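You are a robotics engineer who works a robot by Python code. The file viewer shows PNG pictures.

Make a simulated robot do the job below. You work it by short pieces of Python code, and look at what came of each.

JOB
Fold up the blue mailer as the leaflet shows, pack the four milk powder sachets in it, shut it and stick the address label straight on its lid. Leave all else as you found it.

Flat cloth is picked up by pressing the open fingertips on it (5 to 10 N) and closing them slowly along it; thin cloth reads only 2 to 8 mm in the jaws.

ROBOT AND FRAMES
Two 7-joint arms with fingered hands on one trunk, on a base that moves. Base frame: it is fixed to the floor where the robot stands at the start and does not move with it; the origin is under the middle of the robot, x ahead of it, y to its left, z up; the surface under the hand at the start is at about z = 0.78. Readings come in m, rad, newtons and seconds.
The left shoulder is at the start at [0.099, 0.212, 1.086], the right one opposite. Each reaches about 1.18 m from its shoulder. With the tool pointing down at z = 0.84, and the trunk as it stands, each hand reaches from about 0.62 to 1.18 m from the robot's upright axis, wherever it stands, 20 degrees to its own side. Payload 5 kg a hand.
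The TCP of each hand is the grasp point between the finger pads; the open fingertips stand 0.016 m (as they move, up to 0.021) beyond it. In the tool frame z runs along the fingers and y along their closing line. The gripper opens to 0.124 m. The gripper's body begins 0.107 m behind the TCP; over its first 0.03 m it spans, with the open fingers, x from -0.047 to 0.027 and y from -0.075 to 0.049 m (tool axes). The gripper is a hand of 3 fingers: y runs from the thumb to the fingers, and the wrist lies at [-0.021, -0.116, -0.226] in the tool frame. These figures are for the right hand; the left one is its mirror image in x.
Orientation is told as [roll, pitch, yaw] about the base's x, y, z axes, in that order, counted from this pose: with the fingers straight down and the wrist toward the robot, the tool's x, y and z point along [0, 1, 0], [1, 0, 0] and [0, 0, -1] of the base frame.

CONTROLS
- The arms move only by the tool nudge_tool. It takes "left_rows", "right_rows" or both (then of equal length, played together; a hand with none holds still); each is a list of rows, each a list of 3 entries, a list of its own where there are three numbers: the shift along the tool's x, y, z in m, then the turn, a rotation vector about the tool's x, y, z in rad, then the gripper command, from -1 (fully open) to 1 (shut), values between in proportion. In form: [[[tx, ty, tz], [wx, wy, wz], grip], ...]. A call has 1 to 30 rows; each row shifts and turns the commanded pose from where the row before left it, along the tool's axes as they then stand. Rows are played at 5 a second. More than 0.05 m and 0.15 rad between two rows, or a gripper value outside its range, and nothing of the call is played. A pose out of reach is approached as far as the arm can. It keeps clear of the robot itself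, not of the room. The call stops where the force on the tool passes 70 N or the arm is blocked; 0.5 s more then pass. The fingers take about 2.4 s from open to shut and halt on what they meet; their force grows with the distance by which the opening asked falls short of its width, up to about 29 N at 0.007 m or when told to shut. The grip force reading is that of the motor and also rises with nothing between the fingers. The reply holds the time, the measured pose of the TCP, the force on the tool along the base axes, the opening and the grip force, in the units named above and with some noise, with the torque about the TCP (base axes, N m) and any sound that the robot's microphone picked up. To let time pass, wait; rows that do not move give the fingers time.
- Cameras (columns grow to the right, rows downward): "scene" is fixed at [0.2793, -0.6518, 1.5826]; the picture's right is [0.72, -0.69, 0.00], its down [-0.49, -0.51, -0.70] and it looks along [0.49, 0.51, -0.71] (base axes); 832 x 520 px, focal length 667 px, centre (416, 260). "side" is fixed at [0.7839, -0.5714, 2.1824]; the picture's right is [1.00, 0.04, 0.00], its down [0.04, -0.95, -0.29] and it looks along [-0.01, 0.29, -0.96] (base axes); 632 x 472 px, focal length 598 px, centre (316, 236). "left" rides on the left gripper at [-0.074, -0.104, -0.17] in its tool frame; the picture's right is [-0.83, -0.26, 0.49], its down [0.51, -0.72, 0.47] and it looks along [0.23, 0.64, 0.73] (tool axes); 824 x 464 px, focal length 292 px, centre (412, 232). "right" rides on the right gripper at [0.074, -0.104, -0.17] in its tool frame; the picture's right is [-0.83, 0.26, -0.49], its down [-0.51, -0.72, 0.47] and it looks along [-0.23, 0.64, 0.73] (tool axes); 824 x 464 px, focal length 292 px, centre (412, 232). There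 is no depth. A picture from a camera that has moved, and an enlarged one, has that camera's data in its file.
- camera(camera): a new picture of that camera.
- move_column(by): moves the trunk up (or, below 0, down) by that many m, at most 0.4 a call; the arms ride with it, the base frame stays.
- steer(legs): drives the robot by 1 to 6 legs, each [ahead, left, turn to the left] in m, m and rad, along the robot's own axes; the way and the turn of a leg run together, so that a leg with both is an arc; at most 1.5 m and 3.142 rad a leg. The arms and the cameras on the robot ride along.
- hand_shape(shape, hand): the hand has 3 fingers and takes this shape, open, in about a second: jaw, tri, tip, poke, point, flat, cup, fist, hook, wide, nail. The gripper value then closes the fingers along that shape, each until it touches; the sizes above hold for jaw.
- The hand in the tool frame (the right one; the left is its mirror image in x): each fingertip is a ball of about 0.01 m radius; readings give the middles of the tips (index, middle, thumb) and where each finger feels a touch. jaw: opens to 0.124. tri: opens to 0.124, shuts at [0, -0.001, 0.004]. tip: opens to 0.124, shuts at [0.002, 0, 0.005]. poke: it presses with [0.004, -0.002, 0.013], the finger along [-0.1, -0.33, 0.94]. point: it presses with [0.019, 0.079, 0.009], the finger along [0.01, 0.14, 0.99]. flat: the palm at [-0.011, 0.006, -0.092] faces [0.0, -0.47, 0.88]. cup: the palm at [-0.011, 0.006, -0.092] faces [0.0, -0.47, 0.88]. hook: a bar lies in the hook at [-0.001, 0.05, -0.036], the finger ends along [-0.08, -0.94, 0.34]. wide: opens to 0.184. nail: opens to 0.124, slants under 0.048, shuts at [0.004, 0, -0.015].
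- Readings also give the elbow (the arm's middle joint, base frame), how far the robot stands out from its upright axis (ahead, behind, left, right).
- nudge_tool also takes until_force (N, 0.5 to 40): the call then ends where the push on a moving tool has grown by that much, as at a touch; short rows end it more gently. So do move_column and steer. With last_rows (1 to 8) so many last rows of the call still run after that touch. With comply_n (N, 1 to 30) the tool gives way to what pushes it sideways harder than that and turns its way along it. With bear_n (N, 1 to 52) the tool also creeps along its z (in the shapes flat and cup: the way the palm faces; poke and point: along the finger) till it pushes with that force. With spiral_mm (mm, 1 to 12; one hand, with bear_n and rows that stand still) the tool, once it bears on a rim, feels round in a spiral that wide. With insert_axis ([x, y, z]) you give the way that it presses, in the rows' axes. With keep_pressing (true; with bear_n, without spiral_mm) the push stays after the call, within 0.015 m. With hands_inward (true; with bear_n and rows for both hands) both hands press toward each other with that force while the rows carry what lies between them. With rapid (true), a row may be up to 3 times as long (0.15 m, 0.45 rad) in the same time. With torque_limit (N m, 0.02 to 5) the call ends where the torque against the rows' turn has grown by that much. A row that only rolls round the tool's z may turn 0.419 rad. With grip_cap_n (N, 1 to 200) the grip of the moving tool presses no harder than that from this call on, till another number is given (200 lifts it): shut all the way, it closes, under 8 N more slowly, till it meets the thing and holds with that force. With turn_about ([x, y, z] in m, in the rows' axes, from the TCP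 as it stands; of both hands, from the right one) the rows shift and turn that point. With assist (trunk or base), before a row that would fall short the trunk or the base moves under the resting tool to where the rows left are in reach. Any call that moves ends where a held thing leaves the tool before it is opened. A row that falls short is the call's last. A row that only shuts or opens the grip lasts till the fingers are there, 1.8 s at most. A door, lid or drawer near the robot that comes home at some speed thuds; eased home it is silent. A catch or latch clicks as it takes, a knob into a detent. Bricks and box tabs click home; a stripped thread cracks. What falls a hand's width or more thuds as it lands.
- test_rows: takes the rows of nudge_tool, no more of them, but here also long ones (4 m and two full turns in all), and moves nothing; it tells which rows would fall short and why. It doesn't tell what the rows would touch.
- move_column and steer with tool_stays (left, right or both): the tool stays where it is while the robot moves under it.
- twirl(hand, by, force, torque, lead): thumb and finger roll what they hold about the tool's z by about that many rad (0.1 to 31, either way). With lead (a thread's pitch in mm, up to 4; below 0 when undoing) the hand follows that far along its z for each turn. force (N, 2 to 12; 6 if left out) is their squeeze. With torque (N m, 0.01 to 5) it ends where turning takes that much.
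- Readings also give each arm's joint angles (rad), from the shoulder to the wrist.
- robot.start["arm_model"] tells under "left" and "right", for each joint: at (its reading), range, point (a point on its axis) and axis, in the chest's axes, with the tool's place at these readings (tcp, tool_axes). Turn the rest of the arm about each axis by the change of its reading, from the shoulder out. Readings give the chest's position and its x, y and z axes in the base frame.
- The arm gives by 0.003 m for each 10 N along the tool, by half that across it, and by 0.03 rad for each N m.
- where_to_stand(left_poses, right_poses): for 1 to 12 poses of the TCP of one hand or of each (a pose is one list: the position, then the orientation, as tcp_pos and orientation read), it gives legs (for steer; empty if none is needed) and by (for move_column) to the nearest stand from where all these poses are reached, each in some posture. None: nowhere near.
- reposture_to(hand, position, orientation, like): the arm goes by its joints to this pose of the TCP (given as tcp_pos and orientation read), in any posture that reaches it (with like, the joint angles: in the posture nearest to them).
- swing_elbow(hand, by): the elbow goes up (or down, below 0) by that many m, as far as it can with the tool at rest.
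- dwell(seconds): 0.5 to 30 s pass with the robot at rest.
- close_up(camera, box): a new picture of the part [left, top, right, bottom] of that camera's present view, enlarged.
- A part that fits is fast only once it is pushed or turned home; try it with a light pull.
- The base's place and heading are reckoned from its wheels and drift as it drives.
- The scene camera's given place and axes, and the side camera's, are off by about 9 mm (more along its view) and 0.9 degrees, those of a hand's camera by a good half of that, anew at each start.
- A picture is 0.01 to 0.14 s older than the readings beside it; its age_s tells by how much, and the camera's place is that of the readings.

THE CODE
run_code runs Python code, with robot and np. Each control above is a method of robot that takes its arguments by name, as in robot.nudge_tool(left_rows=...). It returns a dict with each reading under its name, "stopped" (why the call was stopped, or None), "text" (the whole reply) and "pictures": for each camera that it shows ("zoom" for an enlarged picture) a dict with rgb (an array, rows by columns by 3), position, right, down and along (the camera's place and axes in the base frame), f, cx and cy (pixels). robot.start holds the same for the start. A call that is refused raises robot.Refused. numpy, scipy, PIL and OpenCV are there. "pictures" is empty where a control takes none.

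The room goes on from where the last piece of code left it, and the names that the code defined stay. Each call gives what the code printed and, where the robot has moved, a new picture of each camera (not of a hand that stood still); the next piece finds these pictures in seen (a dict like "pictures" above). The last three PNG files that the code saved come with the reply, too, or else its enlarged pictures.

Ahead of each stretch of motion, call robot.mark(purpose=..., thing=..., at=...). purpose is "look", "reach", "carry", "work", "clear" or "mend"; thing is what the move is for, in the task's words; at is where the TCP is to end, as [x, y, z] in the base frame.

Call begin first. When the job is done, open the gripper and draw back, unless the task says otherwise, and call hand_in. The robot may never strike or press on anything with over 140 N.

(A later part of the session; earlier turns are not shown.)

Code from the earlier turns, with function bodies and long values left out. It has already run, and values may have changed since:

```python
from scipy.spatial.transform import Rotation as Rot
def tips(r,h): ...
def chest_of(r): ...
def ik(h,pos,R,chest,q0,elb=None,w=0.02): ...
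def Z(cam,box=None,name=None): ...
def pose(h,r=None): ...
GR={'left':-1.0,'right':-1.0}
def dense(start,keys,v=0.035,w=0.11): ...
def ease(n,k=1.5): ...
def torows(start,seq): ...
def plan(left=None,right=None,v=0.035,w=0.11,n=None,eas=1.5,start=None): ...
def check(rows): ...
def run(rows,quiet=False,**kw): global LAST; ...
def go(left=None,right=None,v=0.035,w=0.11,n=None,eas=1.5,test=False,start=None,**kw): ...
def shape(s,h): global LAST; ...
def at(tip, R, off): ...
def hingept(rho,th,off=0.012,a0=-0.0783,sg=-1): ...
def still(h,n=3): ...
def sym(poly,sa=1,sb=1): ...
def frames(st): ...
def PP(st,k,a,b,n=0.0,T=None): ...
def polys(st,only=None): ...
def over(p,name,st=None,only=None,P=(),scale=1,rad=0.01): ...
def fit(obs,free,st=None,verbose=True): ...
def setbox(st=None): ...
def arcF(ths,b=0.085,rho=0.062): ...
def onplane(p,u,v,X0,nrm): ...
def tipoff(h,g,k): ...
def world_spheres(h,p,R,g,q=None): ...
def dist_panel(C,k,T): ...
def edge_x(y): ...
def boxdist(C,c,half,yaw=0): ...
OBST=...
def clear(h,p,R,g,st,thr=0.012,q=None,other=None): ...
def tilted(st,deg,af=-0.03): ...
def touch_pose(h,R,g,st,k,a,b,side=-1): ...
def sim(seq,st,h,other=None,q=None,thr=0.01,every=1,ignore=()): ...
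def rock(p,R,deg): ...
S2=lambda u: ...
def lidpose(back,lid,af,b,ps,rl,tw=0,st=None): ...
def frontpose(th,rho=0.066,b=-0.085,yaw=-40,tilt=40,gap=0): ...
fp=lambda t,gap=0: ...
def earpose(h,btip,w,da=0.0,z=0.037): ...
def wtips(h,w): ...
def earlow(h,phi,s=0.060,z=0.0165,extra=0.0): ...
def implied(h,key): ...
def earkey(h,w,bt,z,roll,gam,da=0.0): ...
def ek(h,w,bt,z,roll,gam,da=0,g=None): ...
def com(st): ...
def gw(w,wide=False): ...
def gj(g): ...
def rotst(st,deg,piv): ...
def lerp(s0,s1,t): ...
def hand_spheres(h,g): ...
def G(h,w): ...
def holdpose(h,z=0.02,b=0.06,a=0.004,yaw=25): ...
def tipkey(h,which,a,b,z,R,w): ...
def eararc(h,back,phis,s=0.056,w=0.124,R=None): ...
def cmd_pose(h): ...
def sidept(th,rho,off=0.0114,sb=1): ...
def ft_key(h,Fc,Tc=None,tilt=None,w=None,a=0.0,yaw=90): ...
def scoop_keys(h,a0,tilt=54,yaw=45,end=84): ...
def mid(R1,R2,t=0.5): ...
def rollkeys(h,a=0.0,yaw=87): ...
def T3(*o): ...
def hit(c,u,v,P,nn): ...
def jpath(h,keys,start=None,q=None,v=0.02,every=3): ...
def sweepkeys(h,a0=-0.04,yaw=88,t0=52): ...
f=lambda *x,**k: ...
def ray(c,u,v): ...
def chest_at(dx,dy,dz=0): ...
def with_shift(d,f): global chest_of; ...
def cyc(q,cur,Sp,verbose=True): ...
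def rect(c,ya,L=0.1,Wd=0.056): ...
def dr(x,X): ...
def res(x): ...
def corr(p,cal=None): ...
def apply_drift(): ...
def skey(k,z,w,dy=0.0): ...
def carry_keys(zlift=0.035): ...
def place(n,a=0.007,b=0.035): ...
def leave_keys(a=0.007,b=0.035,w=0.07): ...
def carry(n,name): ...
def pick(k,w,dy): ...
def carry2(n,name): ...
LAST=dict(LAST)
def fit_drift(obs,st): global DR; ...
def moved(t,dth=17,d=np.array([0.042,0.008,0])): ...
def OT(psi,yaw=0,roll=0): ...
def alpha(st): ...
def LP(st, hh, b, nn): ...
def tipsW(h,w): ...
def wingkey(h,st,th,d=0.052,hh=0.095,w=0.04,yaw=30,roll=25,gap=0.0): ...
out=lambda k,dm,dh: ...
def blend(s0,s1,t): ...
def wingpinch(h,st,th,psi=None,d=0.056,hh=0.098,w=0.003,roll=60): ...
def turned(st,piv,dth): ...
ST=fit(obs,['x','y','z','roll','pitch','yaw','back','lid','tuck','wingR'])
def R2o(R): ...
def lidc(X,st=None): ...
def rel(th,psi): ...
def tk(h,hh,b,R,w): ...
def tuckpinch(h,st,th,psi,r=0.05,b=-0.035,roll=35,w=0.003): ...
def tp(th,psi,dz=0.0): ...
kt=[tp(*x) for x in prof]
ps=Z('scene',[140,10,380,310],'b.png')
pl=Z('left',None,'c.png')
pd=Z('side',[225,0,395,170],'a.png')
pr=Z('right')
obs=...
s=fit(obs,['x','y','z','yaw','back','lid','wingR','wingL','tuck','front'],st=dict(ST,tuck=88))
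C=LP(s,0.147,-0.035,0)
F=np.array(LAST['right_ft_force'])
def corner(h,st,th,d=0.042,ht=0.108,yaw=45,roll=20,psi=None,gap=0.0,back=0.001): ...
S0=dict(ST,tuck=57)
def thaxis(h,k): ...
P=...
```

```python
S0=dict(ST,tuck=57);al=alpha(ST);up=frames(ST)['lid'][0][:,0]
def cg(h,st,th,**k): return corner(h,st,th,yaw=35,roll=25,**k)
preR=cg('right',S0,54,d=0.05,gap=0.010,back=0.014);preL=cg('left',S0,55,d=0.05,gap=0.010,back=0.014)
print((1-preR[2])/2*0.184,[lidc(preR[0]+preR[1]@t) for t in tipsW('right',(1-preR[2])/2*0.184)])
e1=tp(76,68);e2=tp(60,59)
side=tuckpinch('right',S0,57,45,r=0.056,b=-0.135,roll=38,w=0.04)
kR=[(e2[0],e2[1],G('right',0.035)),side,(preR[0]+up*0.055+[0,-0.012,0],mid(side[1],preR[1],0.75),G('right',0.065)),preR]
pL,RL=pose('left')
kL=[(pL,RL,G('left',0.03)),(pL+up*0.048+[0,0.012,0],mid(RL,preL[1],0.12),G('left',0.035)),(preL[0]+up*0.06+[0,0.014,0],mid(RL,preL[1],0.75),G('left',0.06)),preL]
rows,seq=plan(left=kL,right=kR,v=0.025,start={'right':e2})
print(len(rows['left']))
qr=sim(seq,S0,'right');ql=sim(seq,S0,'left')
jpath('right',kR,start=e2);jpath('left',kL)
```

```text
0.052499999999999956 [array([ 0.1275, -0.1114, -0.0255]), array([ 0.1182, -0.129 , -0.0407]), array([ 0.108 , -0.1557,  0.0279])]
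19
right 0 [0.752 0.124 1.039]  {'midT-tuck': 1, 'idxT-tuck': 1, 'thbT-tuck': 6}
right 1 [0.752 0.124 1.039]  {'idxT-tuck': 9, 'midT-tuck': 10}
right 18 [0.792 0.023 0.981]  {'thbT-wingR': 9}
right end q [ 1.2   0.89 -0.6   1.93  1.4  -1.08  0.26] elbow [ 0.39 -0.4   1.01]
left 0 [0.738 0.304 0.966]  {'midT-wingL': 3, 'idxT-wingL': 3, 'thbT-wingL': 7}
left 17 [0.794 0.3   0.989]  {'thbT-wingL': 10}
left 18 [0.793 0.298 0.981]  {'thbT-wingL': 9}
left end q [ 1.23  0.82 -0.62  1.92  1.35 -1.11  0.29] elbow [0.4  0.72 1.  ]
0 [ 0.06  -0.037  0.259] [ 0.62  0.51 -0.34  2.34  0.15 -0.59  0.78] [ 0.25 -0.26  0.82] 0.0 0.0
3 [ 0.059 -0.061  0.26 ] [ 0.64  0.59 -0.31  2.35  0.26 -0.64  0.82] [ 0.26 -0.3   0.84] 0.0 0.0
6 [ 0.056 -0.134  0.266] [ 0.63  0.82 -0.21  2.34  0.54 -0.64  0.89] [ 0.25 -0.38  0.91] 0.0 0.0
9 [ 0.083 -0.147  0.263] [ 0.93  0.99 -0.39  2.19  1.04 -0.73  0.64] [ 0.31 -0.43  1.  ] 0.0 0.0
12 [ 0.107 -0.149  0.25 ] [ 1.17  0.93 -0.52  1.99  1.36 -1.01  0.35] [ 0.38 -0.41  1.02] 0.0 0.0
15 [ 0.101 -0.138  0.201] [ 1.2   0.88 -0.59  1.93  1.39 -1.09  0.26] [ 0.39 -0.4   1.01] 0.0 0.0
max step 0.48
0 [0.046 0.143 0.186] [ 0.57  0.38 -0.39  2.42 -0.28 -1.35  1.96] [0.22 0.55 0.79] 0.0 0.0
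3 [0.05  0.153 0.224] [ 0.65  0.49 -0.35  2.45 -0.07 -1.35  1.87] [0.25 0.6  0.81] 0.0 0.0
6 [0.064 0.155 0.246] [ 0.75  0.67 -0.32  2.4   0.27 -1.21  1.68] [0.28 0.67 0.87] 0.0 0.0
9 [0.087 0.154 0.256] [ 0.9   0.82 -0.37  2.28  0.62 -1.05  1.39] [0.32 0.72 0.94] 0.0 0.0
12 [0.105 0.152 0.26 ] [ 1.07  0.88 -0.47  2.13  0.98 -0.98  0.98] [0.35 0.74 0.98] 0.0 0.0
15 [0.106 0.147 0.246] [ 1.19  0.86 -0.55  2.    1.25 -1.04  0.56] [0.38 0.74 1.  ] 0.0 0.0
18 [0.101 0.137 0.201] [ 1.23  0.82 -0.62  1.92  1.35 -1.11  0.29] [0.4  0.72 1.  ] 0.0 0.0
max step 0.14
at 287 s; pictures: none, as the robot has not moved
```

```python
r0,_=plan(right=[e1,e2],v=0.012,start={'right':kt[-1]})
r=run(r0);print(LAST['left_ft_force'])
robot.mark(purpose='reach',thing='both wings of the lid',at=[float(x) for x in preR[0]])
rows,seq=plan(left=kL,right=kR,v=0.025,start={'right':e2})
for h in('left','right'):
    rows[h]=[[[0,0,0],[0,0,0],G(h,0.03)]]*2+[[r_[0],r_[1],min(r_[2],G(h,0.03))] for r_ in rows[h]]
r=run(rows,grip_cap_n=200)
pd=Z('side',[225,0,395,170],'a.png');ps=Z('scene',[140,10,380,310],'b.png');pl=Z('left');pr=Z('right')
```

```text
t 288.3 stopped None
right [0.7514, 0.1248, 1.0406] ori [ 35.9 -53.2  -0.9] F [-0.8, -1.7, 3.1] w 0.0 gf 28.9 q [0.628, 0.524, -0.351, 2.342, 0.134, -0.579, 0.801] elb [0.2565, -0.2666, 0.8197]
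left_touch [[-0.0092, 0.001, 0.0047], [0.0154, 0.0, 0.0042], [-0.0007, -0.002, 0.0039]]
right_touch [[0.0066, -0.0028, 0.005], [-0.0151, -0.0007, 0.0062], [0.0005, -0.006, 0.0028]]
["right joints allow a turn about the tool's z of: [1.92, -5.061]"]
[1.4, 0.9, 1.6]
t 294.2 stopped None
left [0.7933, 0.2987, 0.9814] ori [-24.2  -9.  -31.9] F [0.2, 0.0, 0.4] w 0.0539 gf 0.0 q [1.255, 0.853, -0.67, 1.927, 1.372, -1.066, 0.297] elb [0.4055, 0.7351, 1.011]
right [0.791, 0.0226, 0.9836] ori [24.2 -8.8 31.6] F [0.7, 0.6, 0.3] w 0.0527 gf 0.0 q [1.251, 0.934, -0.677, 1.934, 1.424, -1.028, 0.278] elb [0.3937, -0.4043, 1.0289]
["left joints allow a turn about the tool's z of: [3.142, -2.618]", "right joints allow a turn about the tool's z of: [2.618, -3.142]"]
at 294 s; pictures: scene, right, left, side, a.png, b.png
```

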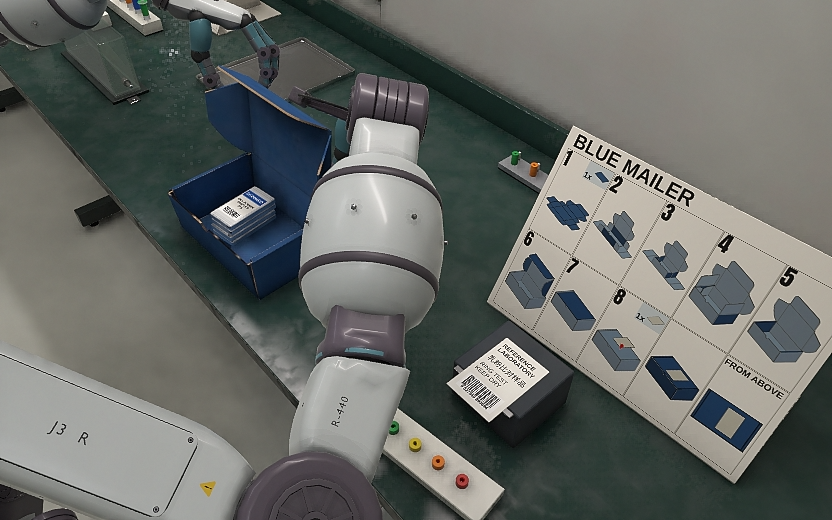

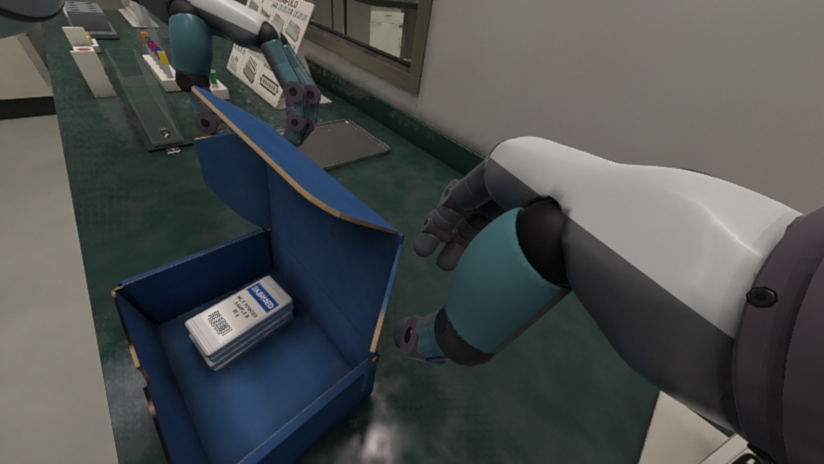

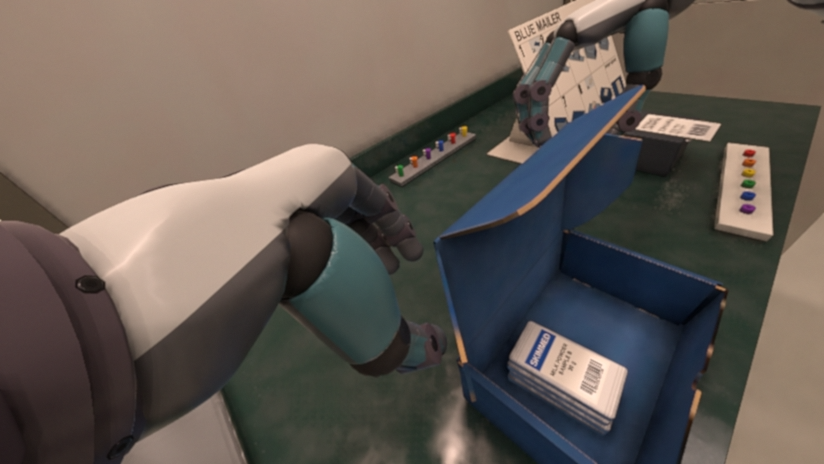

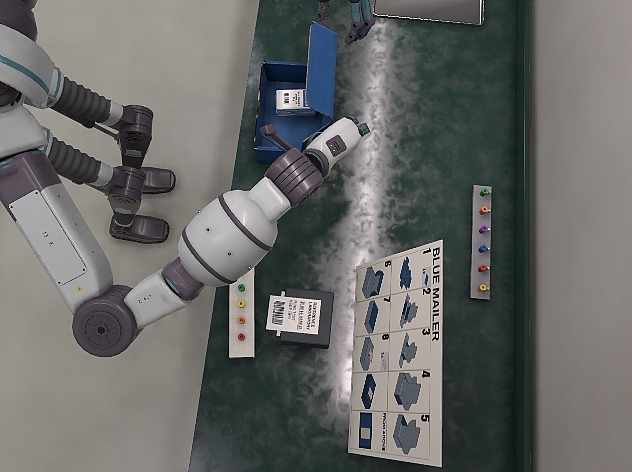

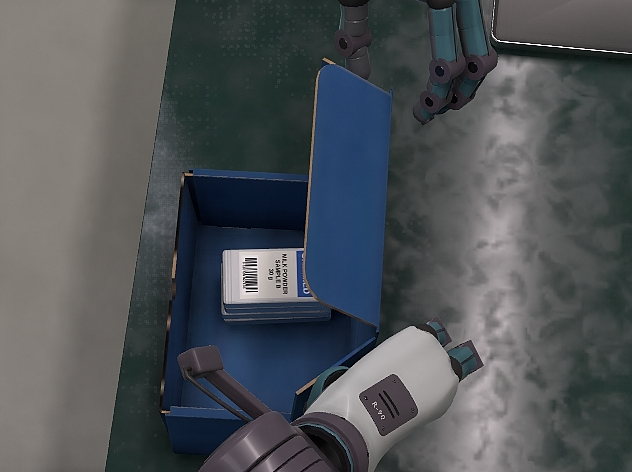

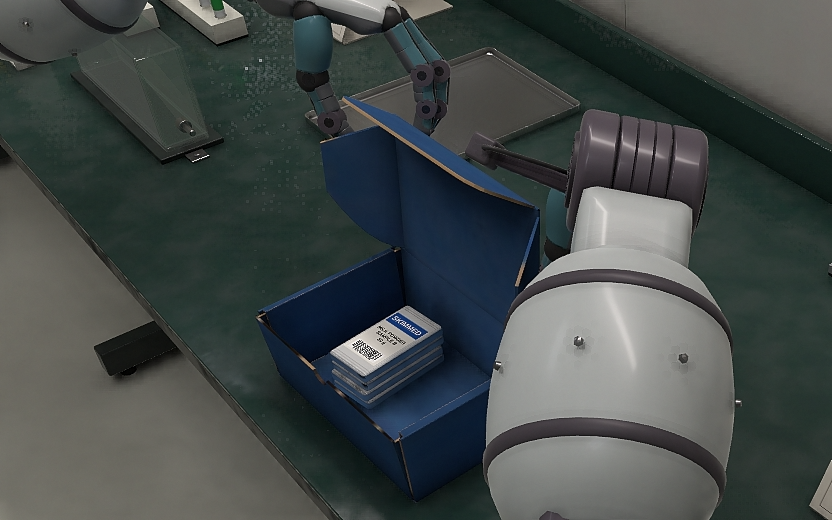

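```python
obs=[(pd,183,174,'front',(-0.158,0.118,0)),(pd,297,393,'wingR',(0.2756,-0.1815,0)),(pd,378,332,'lid',(0.306,-0.107,0)),(pd,323,59,'wingL',(0.2756,0.1815,0)),(pd,391,93,'lid',(0.306,0.107,0)),(pd,174,452,'base',(-0.0795,-0.1195,-0.001)),
(ps,320,141,'wingL',(0.2756,0.1815,0)),(ps,258,317,'front',(-0.158,0.118,0)),(ps,415,500,'base',(-0.0795,-0.1195,-0.001)),(ps,538,209,'lid',(0.306,-0.107,0)),(ps,517,286,'wingR',(0.2756,-0.1815,0)),(ps,344,97,'tuck',(0.378,0.1,0)),(ps,397,442,'front',(-0.158,-0.118,0)),
(pr,373,351,'wingR',(0.2756,-0.1815,0)),(pr,195,138,'wingL',(0.2756,0.1815,0)),(pr,400,234,'lid',(0.306,-0.107,0)),(pr,113,293,'front',(-0.158,0.118,0)),(pr,193,87,'tuck',(0.378,0.1,0)),
(pl,464,362,'wingL',(0.2756,0.1815,0)),(pl,438,239,'lid',(0.306,0.107,0)),(pl,642,139,'wingR',(0.2756,-0.1815,0)),(pl,726,292,'front',(-0.158,-0.118,0)),(pl,644,87,'tuck',(0.378,-0.1,0))]
s=fit(obs,['x','y','z','yaw','back','lid','wingR','wingL','tuck','front'],st=dict(ST,tuck=57));print(alpha(s))
over(pd,'a.png',st=s);over(pr,'b.png',st=s,scale=1.4,P=tips(LAST,'right'));over(pl,'c.png',st=s,scale=1.4,P=tips(LAST,'left'))
for h in('left','right'): print(h,[lidc(t,s) for t in tips(LAST,h)],LAST[h+'_fingertips'],tipsW(h,LAST[h+'_gripper_width']) if h+'_gripper_width' in LAST else '')
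print([k for k in LAST])
```

```text
{'x': 0.6927, 'y': 0.1608, 'z': 0.7821, 'yaw': 0.3, 'back': 88.5, 'lid': -5.7, 'wingR': 53.6, 'wingL': 49.3, 'tuck': 58.1, 'front': 85.6}
res mm [0.4 0.4 1.1 1.  1.7 0.8 1.3 1.5 1.4 1.5 0.6 3.5 1.8 0.8 0.2 3.  3.6 0.4 0.5 2.  0.2 3.5 1.1]
-7.217211010498502
left [array([ 0.1282,  0.1108, -0.0302]), array([ 0.1198,  0.1277, -0.045 ]), array([0.1074, 0.1565, 0.0245])] [[-0.008, 0.0357, 0.0045], [0.016, 0.0367, 0.0052], [0.0006, -0.038, 0.0031]] 
right [array([ 0.1293, -0.1126, -0.0266]), array([ 0.1209, -0.1296, -0.0397]), array([ 0.1096, -0.156 ,  0.0283])] [[0.0077, 0.0356, 0.0049], [-0.0153, 0.0354, 0.0056], [0.0002, -0.0367, 0.0033]] 
['stopped', 'text', 'clock', 'left_tcp_pos', 'left_orientation', 'left_ft_force', 'left_wrist_torque', 'left_width', 'left_finger_force', 'left_shape', 'left_fingertips', 'left_joint angles', 'left_elbow', 'right_tcp_pos', 'right_orientation', 'right_ft_force', 'right_wrist_torque', 'right_width', 'right_finger_force', 'right_shape', 'right_fingertips', 'right_joint angles', 'right_elbow', 'trunk travel left (down, up)', 'robot x, y, heading', 'stands out', 'chest position', 'chest axes', 'pictures', "left joints allow a turn about the tool's z of", "right joints allow a turn about the tool's z of", 'left_mean force', 'right_mean force', 'right_still pressing with', 'right_touch', 'left_touch', 'stopped in row 9 (right hand)', 'stopped in row 5 (left hand)', 'left_still pressing with', 'stopped in row 2 (right hand)', 'stopped in row 4 (left hand)', 'stopped in row 6 (left hand)']
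at 294 s; pictures: a.png, b.png, c.png
```

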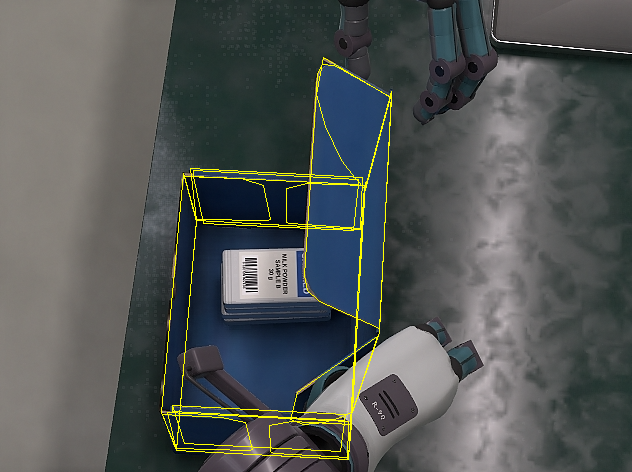

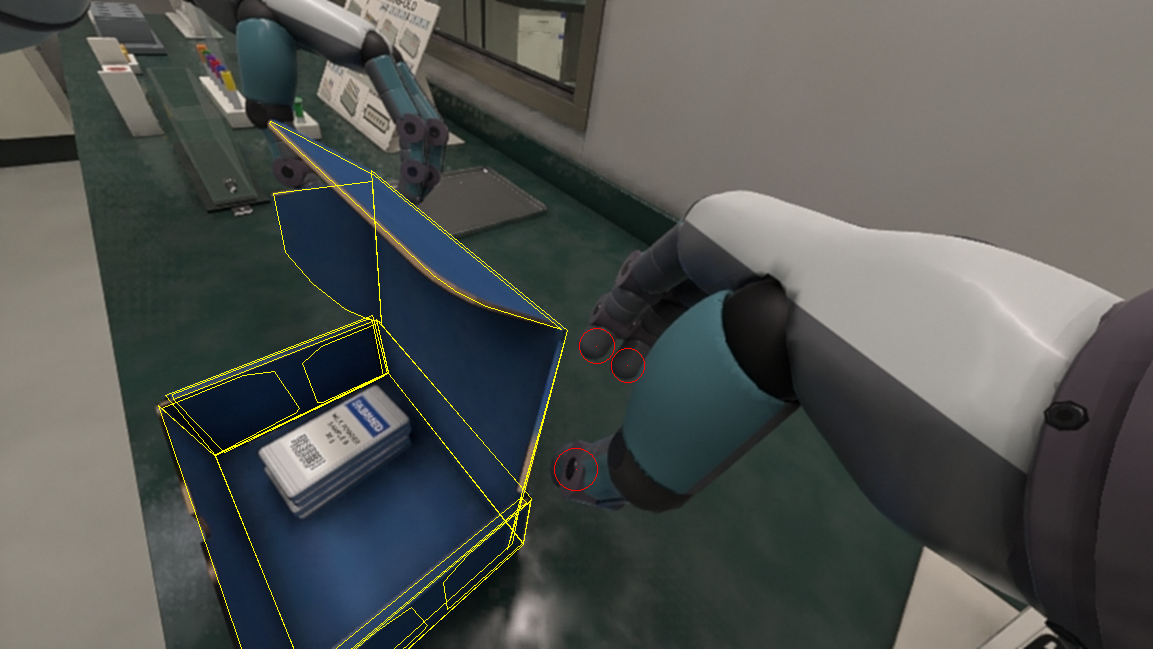

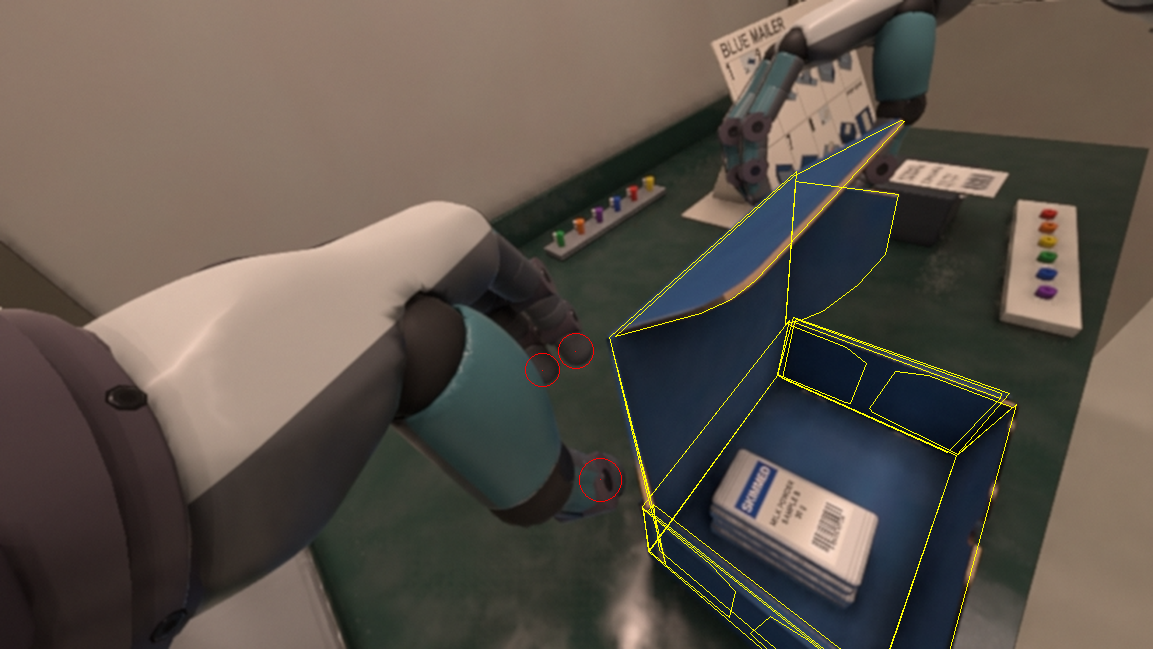

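```python
ST.update(s);setbox(ST)
WG=0.0525
def cgw(h,st,th,d,psi=None,ht=0.108,gap=0.0,w=WG,dz=0.0):
    sb=1 if h=='left' else -1;t=np.radians(th);r=0.0114+gap
    Tc=LP(st,ht,sb*(0.109+d*np.cos(t)+r*np.sin(t)),d*np.sin(t)-r*np.cos(t))+[0,0,dz]
    R=OT(alpha(st) if psi is None else psi,-sb*35,-sb*25)
    return Tc-R@tipsW(h,w)[2],R,GR[h] if w==WG else G(h,w)
sq={h:[cgw(h,ST,th,d) for th,d in[(54,0.0475),(68,0.0447),(82,0.042),(97,0.039)]] for h in('left','right')}
rows,seq=plan(left=sq['left'],right=sq['right'],v=0.007)
print(len(rows['left']),[lidc(sq['right'][-1][0]+sq['right'][-1][1]@t) for t in tipsW('right',WG)])
robot.mark(purpose='work',thing='both wings of the lid',at=[float(x) for x in sq['right'][-1][0]])
for h in rows: rows[h]+=[[[0,0,0],[0,0,0],rows[h][-1][2]]]*1
r=run(rows)
pd=Z('side',[225,0,395,170],'a.png');ps=Z('scene',[140,10,380,310],'b.png');pl=Z('left');pr=Z('right')
for h in('left','right'): print(h,[lidc(t) for t in tips(LAST,h)])
```

```text
8 [array([ 0.1275, -0.0713, -0.0133]), array([ 0.1182, -0.0889, -0.0285]), array([ 0.108 , -0.1156,  0.0401])]
t 296.6 stopped None
left [0.7786, 0.2594, 0.9821] ori [-24.8  -7.9 -31.5] F [-0.1, 2.6, 1.3] w 0.054 gf 0.1 q [1.269, 0.808, -0.702, 1.974, 1.297, -1.091, 0.403] elb [0.4192, 0.7169, 1.0031]
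right [0.7828, 0.0641, 0.9815] ori [25.  -7.8 32. ] F [-0.8, -2.2, 0.4] w 0.0528 gf 0.0 q [1.279, 0.885, -0.721, 1.963, 1.37, -1.044, 0.36] elb [0.41, -0.3927, 1.0249]
left_touch [None, None, [-0.0065, -0.0324, 0.008]]
right_touch [None, None, [0.0055, -0.0318, 0.007]]
["left joints allow a turn about the tool's z of: [3.316, -2.618]", "right joints allow a turn about the tool's z of: [2.618, -3.316]"]
left [array([ 0.1264,  0.0717, -0.0156]), array([ 0.1178,  0.0886, -0.0302]), array([0.1069, 0.1171, 0.0397])]
right [array([ 0.1258, -0.0709, -0.0189]), array([ 0.1176, -0.0878, -0.0318]), array([ 0.1069, -0.115 ,  0.0376])]
at 297 s; pictures: scene, right, left, side, a.png, b.png
```

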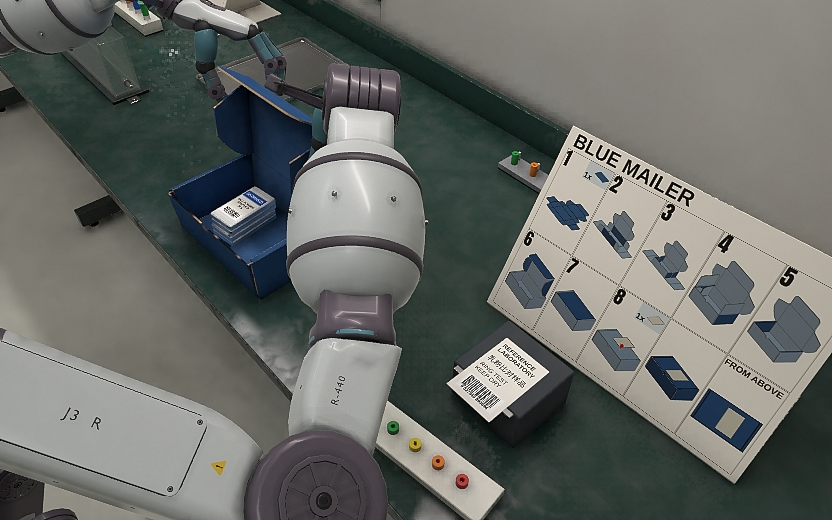

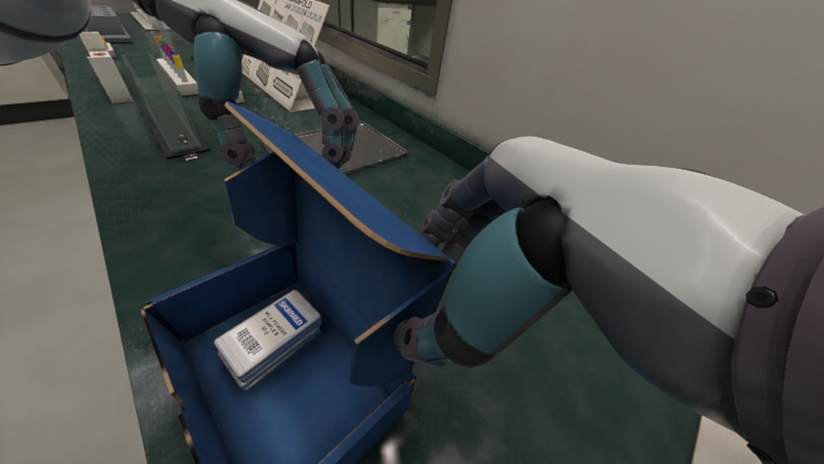

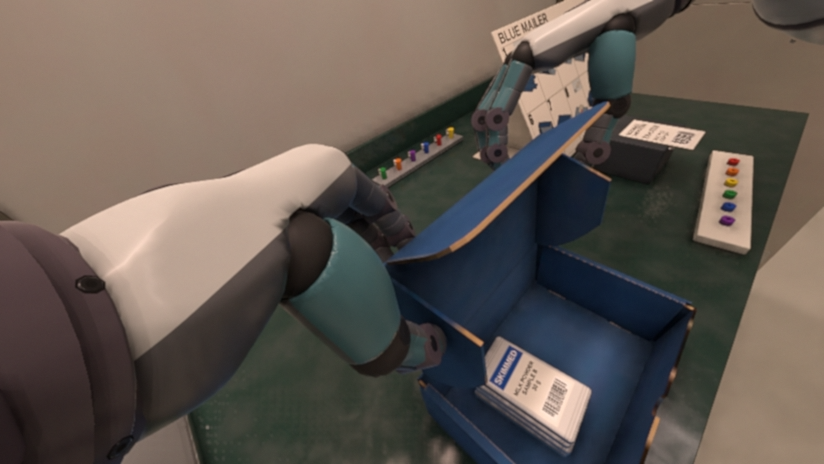

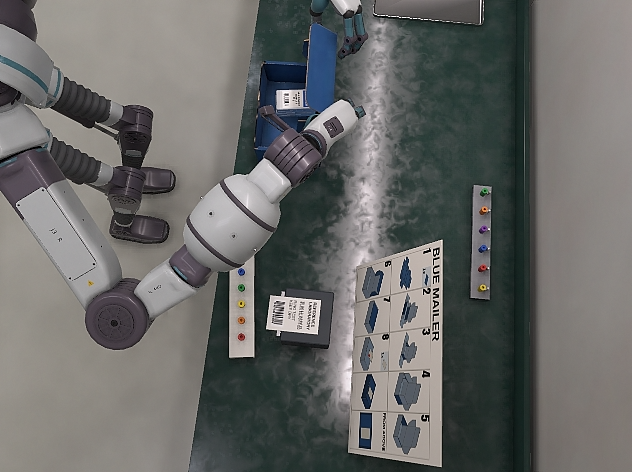

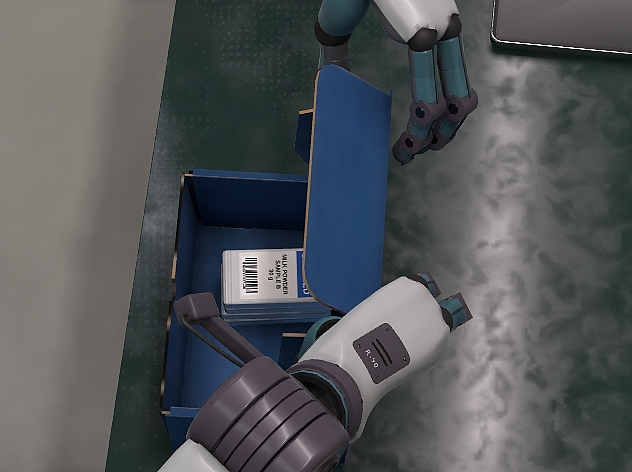

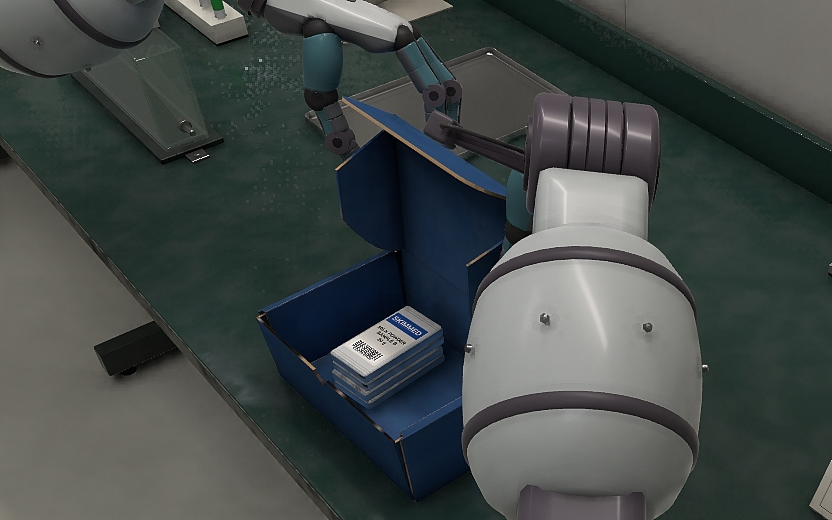

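```python
obs=[(pd,282,335,'wingR',(0.2756,-0.1815,0)),(pd,299,111,'wingL',(0.2756,0.1815,0)),(pd,391,93,'lid',(0.306,0.107,0)),
(ps,336,170,'wingL',(0.2756,0.1815,0)),(ps,468,266,'wingR',(0.2756,-0.1815,0)),(ps,344,97,'tuck',(0.378,0.1,0)),
(pr,356,342,'wingR',(0.2756,-0.1815,0)),(pr,225,180,'wingL',(0.2756,0.1815,0)),
(pl,483,346,'wingL',(0.2756,0.1815,0)),(pl,611,180,'wingR',(0.2756,-0.1815,0))]
s=fit(obs,['lid','wingR','wingL','tuck'],st=dict(ST,wingR=95,wingL=95));print(alpha(s))
ST.update(s)
a0=alpha(ST)
def sa(al_): return dict(ST,lid=al_+90-ST['back'])
Hh=PP(ST,'lid',0.159,0,0);ax=-frames(ST)['base'][0][:,1]
def rot_about_hinge(k,da,lag=0.0,h=None,dz=0.0):
    Q=Rot.from_rotvec(ax*np.radians(da)).as_matrix();p=Hh+Q@(k[0]-Hh);R=Q@k[1]
    if lag:
        Tc=p+R@tipsW(h,WG)[2];R=Rot.from_rotvec(-ax*np.radians(lag)).as_matrix()@R;p=Tc-R@tipsW(h,WG)[2]
    return p+[0,0,dz],R,k[2]
K0={h:sq[h][-1] for h in sq}
als=[5,15,25,35,45,53]
KB={h:[rot_about_hinge(K0[h],a-a0) for a in als] for h in K0}
rows,seq=plan(left=KB['left'],right=KB['right'],v=0.014,start=K0)
print(len(rows['left']))
for h in K0: sim(seq,lambda t:sa(a0+(53-a0)*t),h,ignore=('thbT-wing','idx','thb-wing','mid'),thr=0.015)
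check(rows);jpath('right',KB['right'],start=K0['right']);jpath('left',KB['left'],start=K0['left'])
```

```text
{'lid': -5.5, 'wingR': 95.0, 'wingL': 95.2, 'tuck': 56.7}
res mm [1.1 0.3 1.6 1.4 1.4 3.4 1.1 0.  1.5 2.1]
-7.007399627155479
12
left end q [ 0.42  0.82 -0.41  2.34  0.26 -0.2   0.2 ] elbow [0.16 0.72 0.89]
right end q [ 0.36  0.88 -0.34  2.33  0.29 -0.14  0.22] elbow [ 0.16 -0.4   0.92]
12 rows: every row is in reach
left fingertips at the last pose, as now bent (base frame): [[0.681, 0.231, 0.952], [0.696, 0.249, 0.959], [0.661, 0.276, 0.896]]
right fingertips at the last pose, as now bent (base frame): [[0.683, 0.091, 0.951], [0.698, 0.074, 0.956], [0.666, 0.046, 0.894]]
0 [ 0.081 -0.098  0.203] [ 1.26  0.91 -0.71  2.01  1.34 -1.01  0.37] [ 0.4  -0.4   1.03] 0.0 0.0
3 [ 0.048 -0.098  0.199] [ 1.08  1.   -0.66  2.2   1.09 -0.78  0.38] [ 0.34 -0.43  1.02] 0.0 0.0
6 [ 0.015 -0.098  0.184] [ 0.79  1.03 -0.53  2.33  0.71 -0.53  0.4 ] [ 0.27 -0.44  0.99] 0.0 0.0
9 [-0.013 -0.098  0.16 ] [ 0.46  0.93 -0.38  2.35  0.38 -0.27  0.29] [ 0.19 -0.42  0.94] 0.0 0.0
11 [-0.021 -0.098  0.148] [ 0.36  0.88 -0.34  2.33  0.29 -0.14  0.22] [ 0.16 -0.4   0.92] 0.0 0.0
max step 0.13
0 [0.081 0.098 0.203] [ 1.25  0.82 -0.69  2.01  1.27 -1.06  0.41] [0.41 0.72 1.  ] 0.0 0.0
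3 [0.048 0.098 0.199] [ 1.08  0.91 -0.64  2.2   1.02 -0.85  0.4 ] [0.35 0.75 0.99] 0.0 0.0
6 [0.015 0.098 0.184] [ 0.82  0.93 -0.55  2.33  0.67 -0.62  0.38] [0.28 0.76 0.96] 0.0 0.0
9 [-0.013  0.098  0.16 ] [ 0.51  0.86 -0.44  2.36  0.35 -0.34  0.27] [0.19 0.74 0.91] 0.0 0.0
11 [-0.021  0.098  0.148] [ 0.42  0.82 -0.41  2.34  0.26 -0.2   0.2 ] [0.16 0.72 0.89] 0.0 0.0
max step 0.12
at 297 s; pictures: scene, side
```

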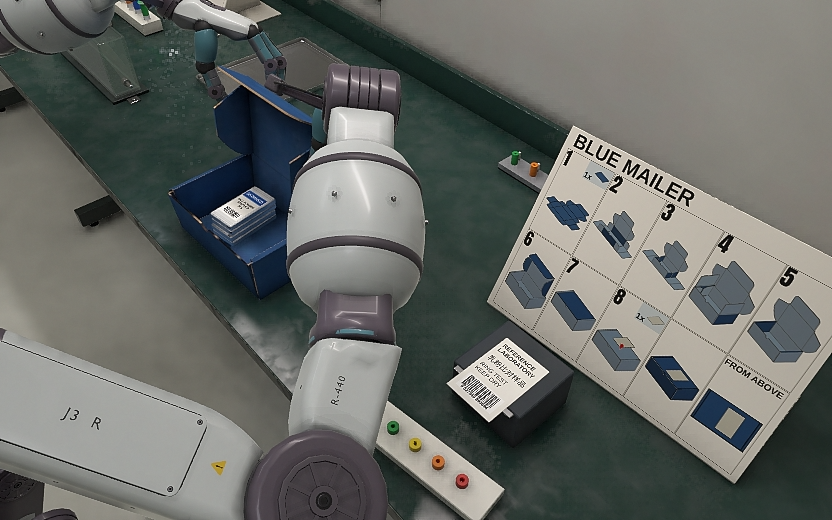

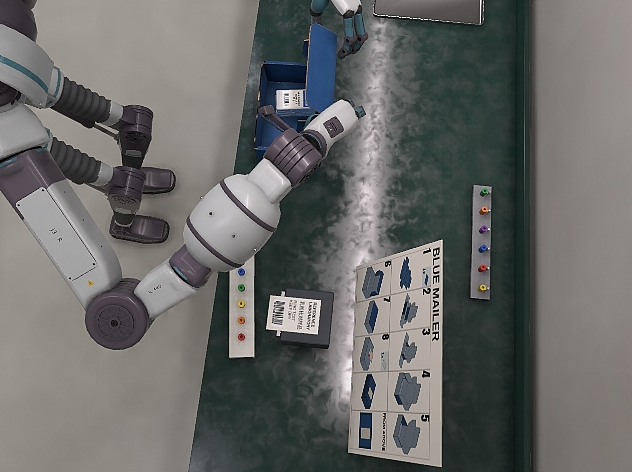

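```python
KB={h:[rot_about_hinge(K0[h],a-a0,dz=-0.0015) for a in [3,14,26,38,46,53]] for h in K0}
robot.mark(purpose='work',thing='lid of the mailer',at=[float(x) for x in KB['right'][-1][0]])
rows,seq=plan(left=KB['left'][:3],right=KB['right'][:3],v=0.011,start=K0)
r=run(rows)
pd=Z('side',[225,0,395,170],'a.png');ps=Z('scene',[140,10,380,310],'b.png');pl=Z('left');pr=Z('right')
```

```text
t 298.7 stopped None
left [0.7123, 0.2574, 0.9668] ori [ -4.2 -35.1 -39.5] F [-0.1, 1.8, 1.0] w 0.0526 gf 0.0 q [0.88, 0.948, -0.593, 2.311, 0.733, -0.639, 0.396] elb [0.291, 0.7626, 0.9743]
right [0.7139, 0.0642, 0.9649] ori [  4.2 -34.7  40. ] F [1.6, -1.6, 2.0] w 0.0516 gf 0.0 q [0.86, 1.04, -0.585, 2.306, 0.771, -0.564, 0.407] elb [0.2851, -0.4389, 1.0021]
left_touch [None, None, [-0.006, -0.0326, 0.0078]]
right_touch [[0.0129, 0.0287, 0.0039], None, [0.007, -0.0313, 0.0078]]
["left joints allow a turn about the tool's z of: [3.84, -1.92]", "right joints allow a turn about the tool's z of: [2.094, -0.349]", 'heard: click, click, click, click']
at 299 s; pictures: scene, right, left, side, a.png, b.png
```

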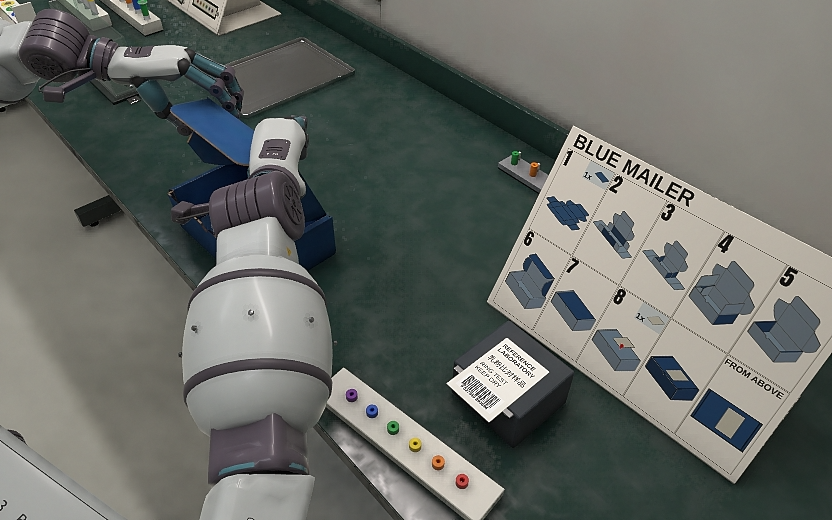

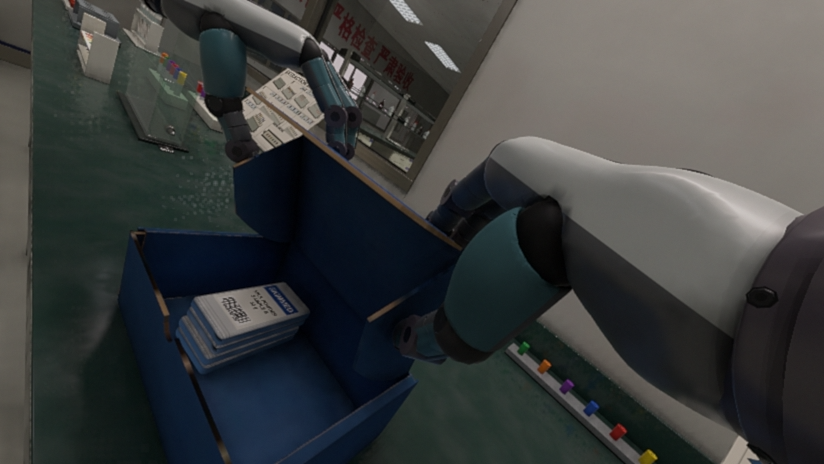

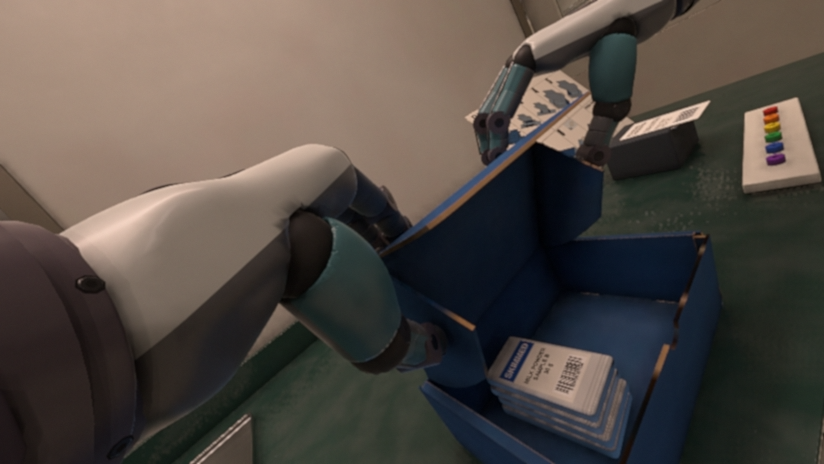

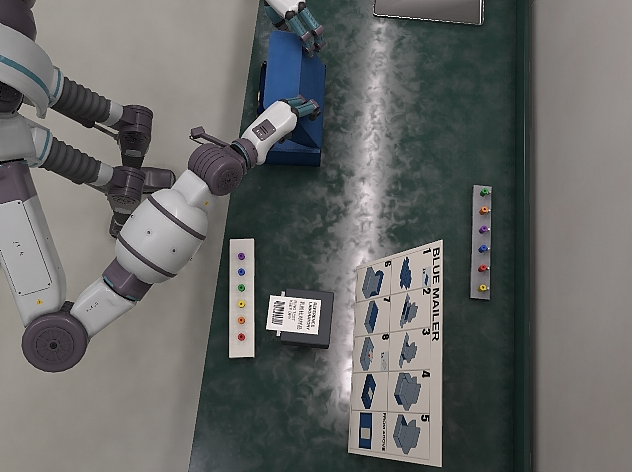

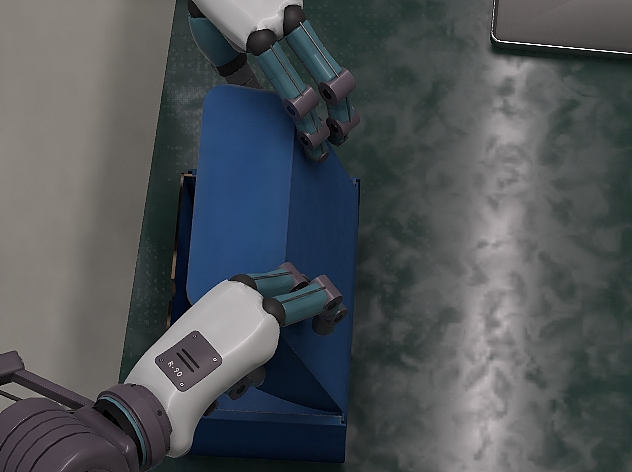

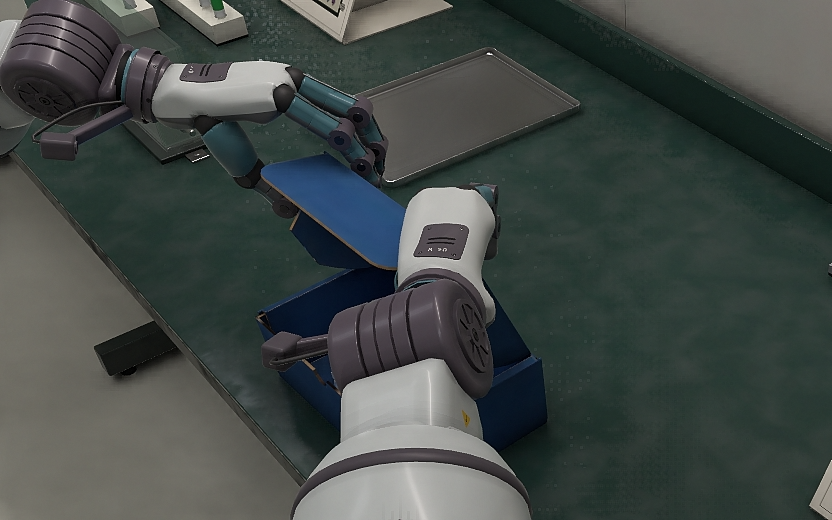

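```python
from PIL import Image
def bright(p,name,gain=2.2,gam=0.7):
    a=(np.clip((p['rgb']/255.0)*gain,0,1)**gam*255).astype('uint8');Image.fromarray(a).save(name)
z1=Z('left',[520,190,740,340]);bright(z1,'a.png')
z2=Z('right',[110,200,330,350]);bright(z2,'b.png')
z3=Z('right',[250,290,470,464]);bright(z3,'c.png')
print(r['text'])
```

```text
clock: 298.7
left_tcp_pos: [0.7123, 0.2574, 0.9668]
left_orientation: [-0.073, -0.613, -0.69]
left_ft_force: [-0.1, 1.8, 1.0]
left_wrist_torque: [0.06, 0.06, -0.01]
left_width: 0.0526
left_finger_force: 0.0
left_shape: wide
left_fingertips: [[-0.008, 0.0357, 0.0045], [0.016, 0.0367, 0.0052], [-0.001, -0.0383, 0.0033]]
left_touch: [-, -, [-0.006, -0.0326, 0.0078]]
left_joint angles: [0.88, 0.948, -0.593, 2.311, 0.733, -0.639, 0.396]
left_elbow: [0.291, 0.7626, 0.9743]
right_tcp_pos: [0.7139, 0.0642, 0.9649]
right_orientation: [0.073, -0.606, 0.698]
right_ft_force: [1.6, -1.6, 2.0]
right_wrist_torque: [-0.06, 0.0, 0.0]
right_width: 0.0516
right_finger_force: 0.0
right_shape: wide
right_fingertips: [[0.0077, 0.0356, 0.0049], [-0.0151, 0.0354, 0.0051], [0.0001, -0.0374, 0.0043]]
right_touch: [[0.0129, 0.0287, 0.0039], -, [0.007, -0.0313, 0.0078]]
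right_joint angles: [0.86, 1.04, -0.585, 2.306, 0.771, -0.564, 0.407]
right_elbow: [0.2851, -0.4389, 1.0021]
left joints allow a turn about the tool's z of: [3.84, -1.92]
right joints allow a turn about the tool's z of: [2.094, -0.349]
trunk travel left (down, up): [-0.427, 0.137]
robot x, y, heading: [0.0835, 0.168, 0.01]
stands out: [0.687, 0.261, 0.682, 0.708]
chest position: [0.1392, 0.1709, 1.2422]
chest axes: [[0.8856, 0.0086, -0.4645], [-0.0097, 1.0, 0.0], [0.4644, 0.0045, 0.8856]]
heard: click, click, click, click
at 299 s; pictures: a.png, b.png, c.png
```

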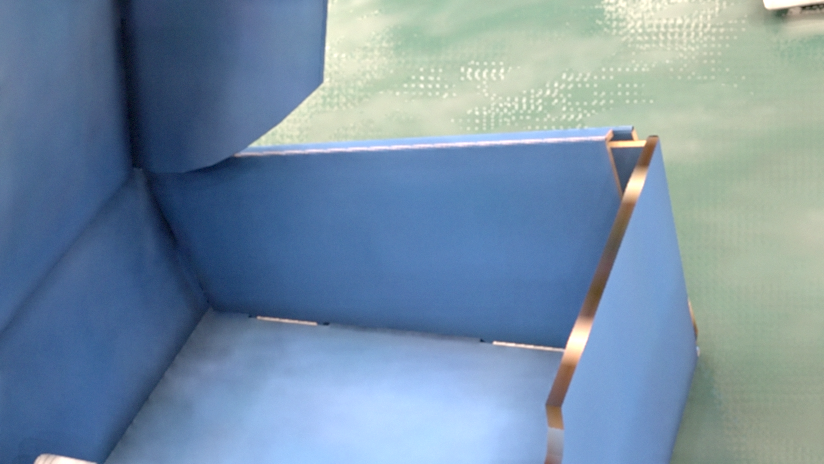

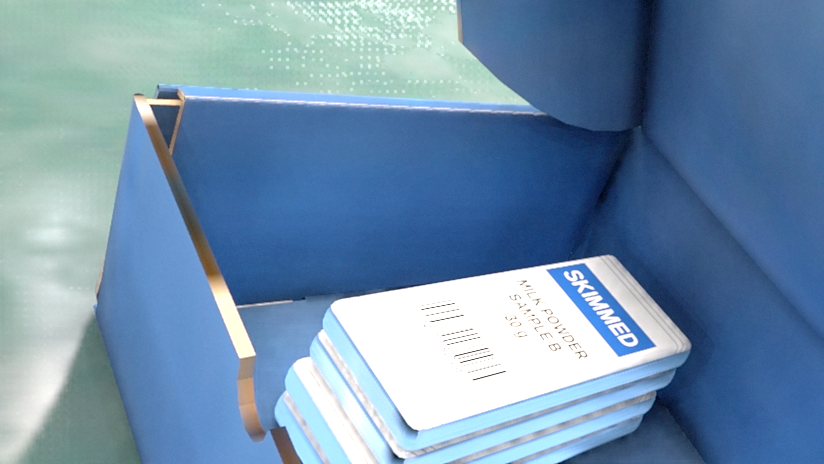

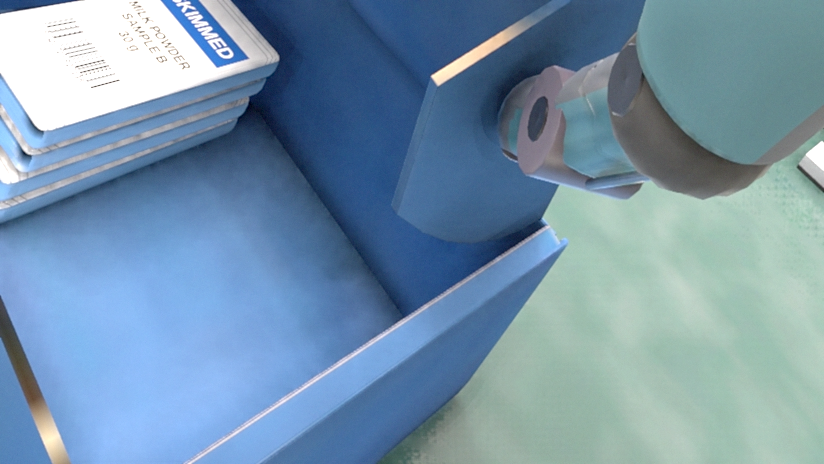

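```python
rows,seq=plan(left=KB['left'][3:],right=KB['right'][3:],v=0.011,start={h:KB[h][2] for h in KB})
r=run(rows)
pd=Z('side',[215,20,385,190],'a.png');ps=Z('scene',[140,10,380,310],'b.png');pl=Z('left');pr=Z('right')
```

```text
t 300.7 stopped None
left [0.6705, 0.2579, 0.9261] ori [ 24.2 -53.2 -59.4] F [-0.8, 1.6, 0.9] w 0.0527 gf 0.1 q [0.415, 0.822, -0.414, 2.334, 0.211, -0.192, 0.244] elb [0.1635, 0.724, 0.8957]
right [0.6744, 0.0631, 0.9246] ori [-24.6 -52.7  60.4] F [-0.1, -2.0, 1.1] w 0.0508 gf 0.0 q [0.374, 0.885, -0.36, 2.323, 0.237, -0.138, 0.264] elb [0.1614, -0.4025, 0.9172]
left_touch [[-0.0129, 0.0297, 0.0053], None, [-0.0061, -0.0319, 0.0085]]
right_touch [[0.0132, 0.028, 0.0056], None, [0.0061, -0.0309, 0.0078]]
["left joints allow a turn about the tool's z of: [1.571, -0.873]", "right joints allow a turn about the tool's z of: [0.873, -0.698]"]
at 301 s; pictures: scene, right, left, side, a.png, b.png
```

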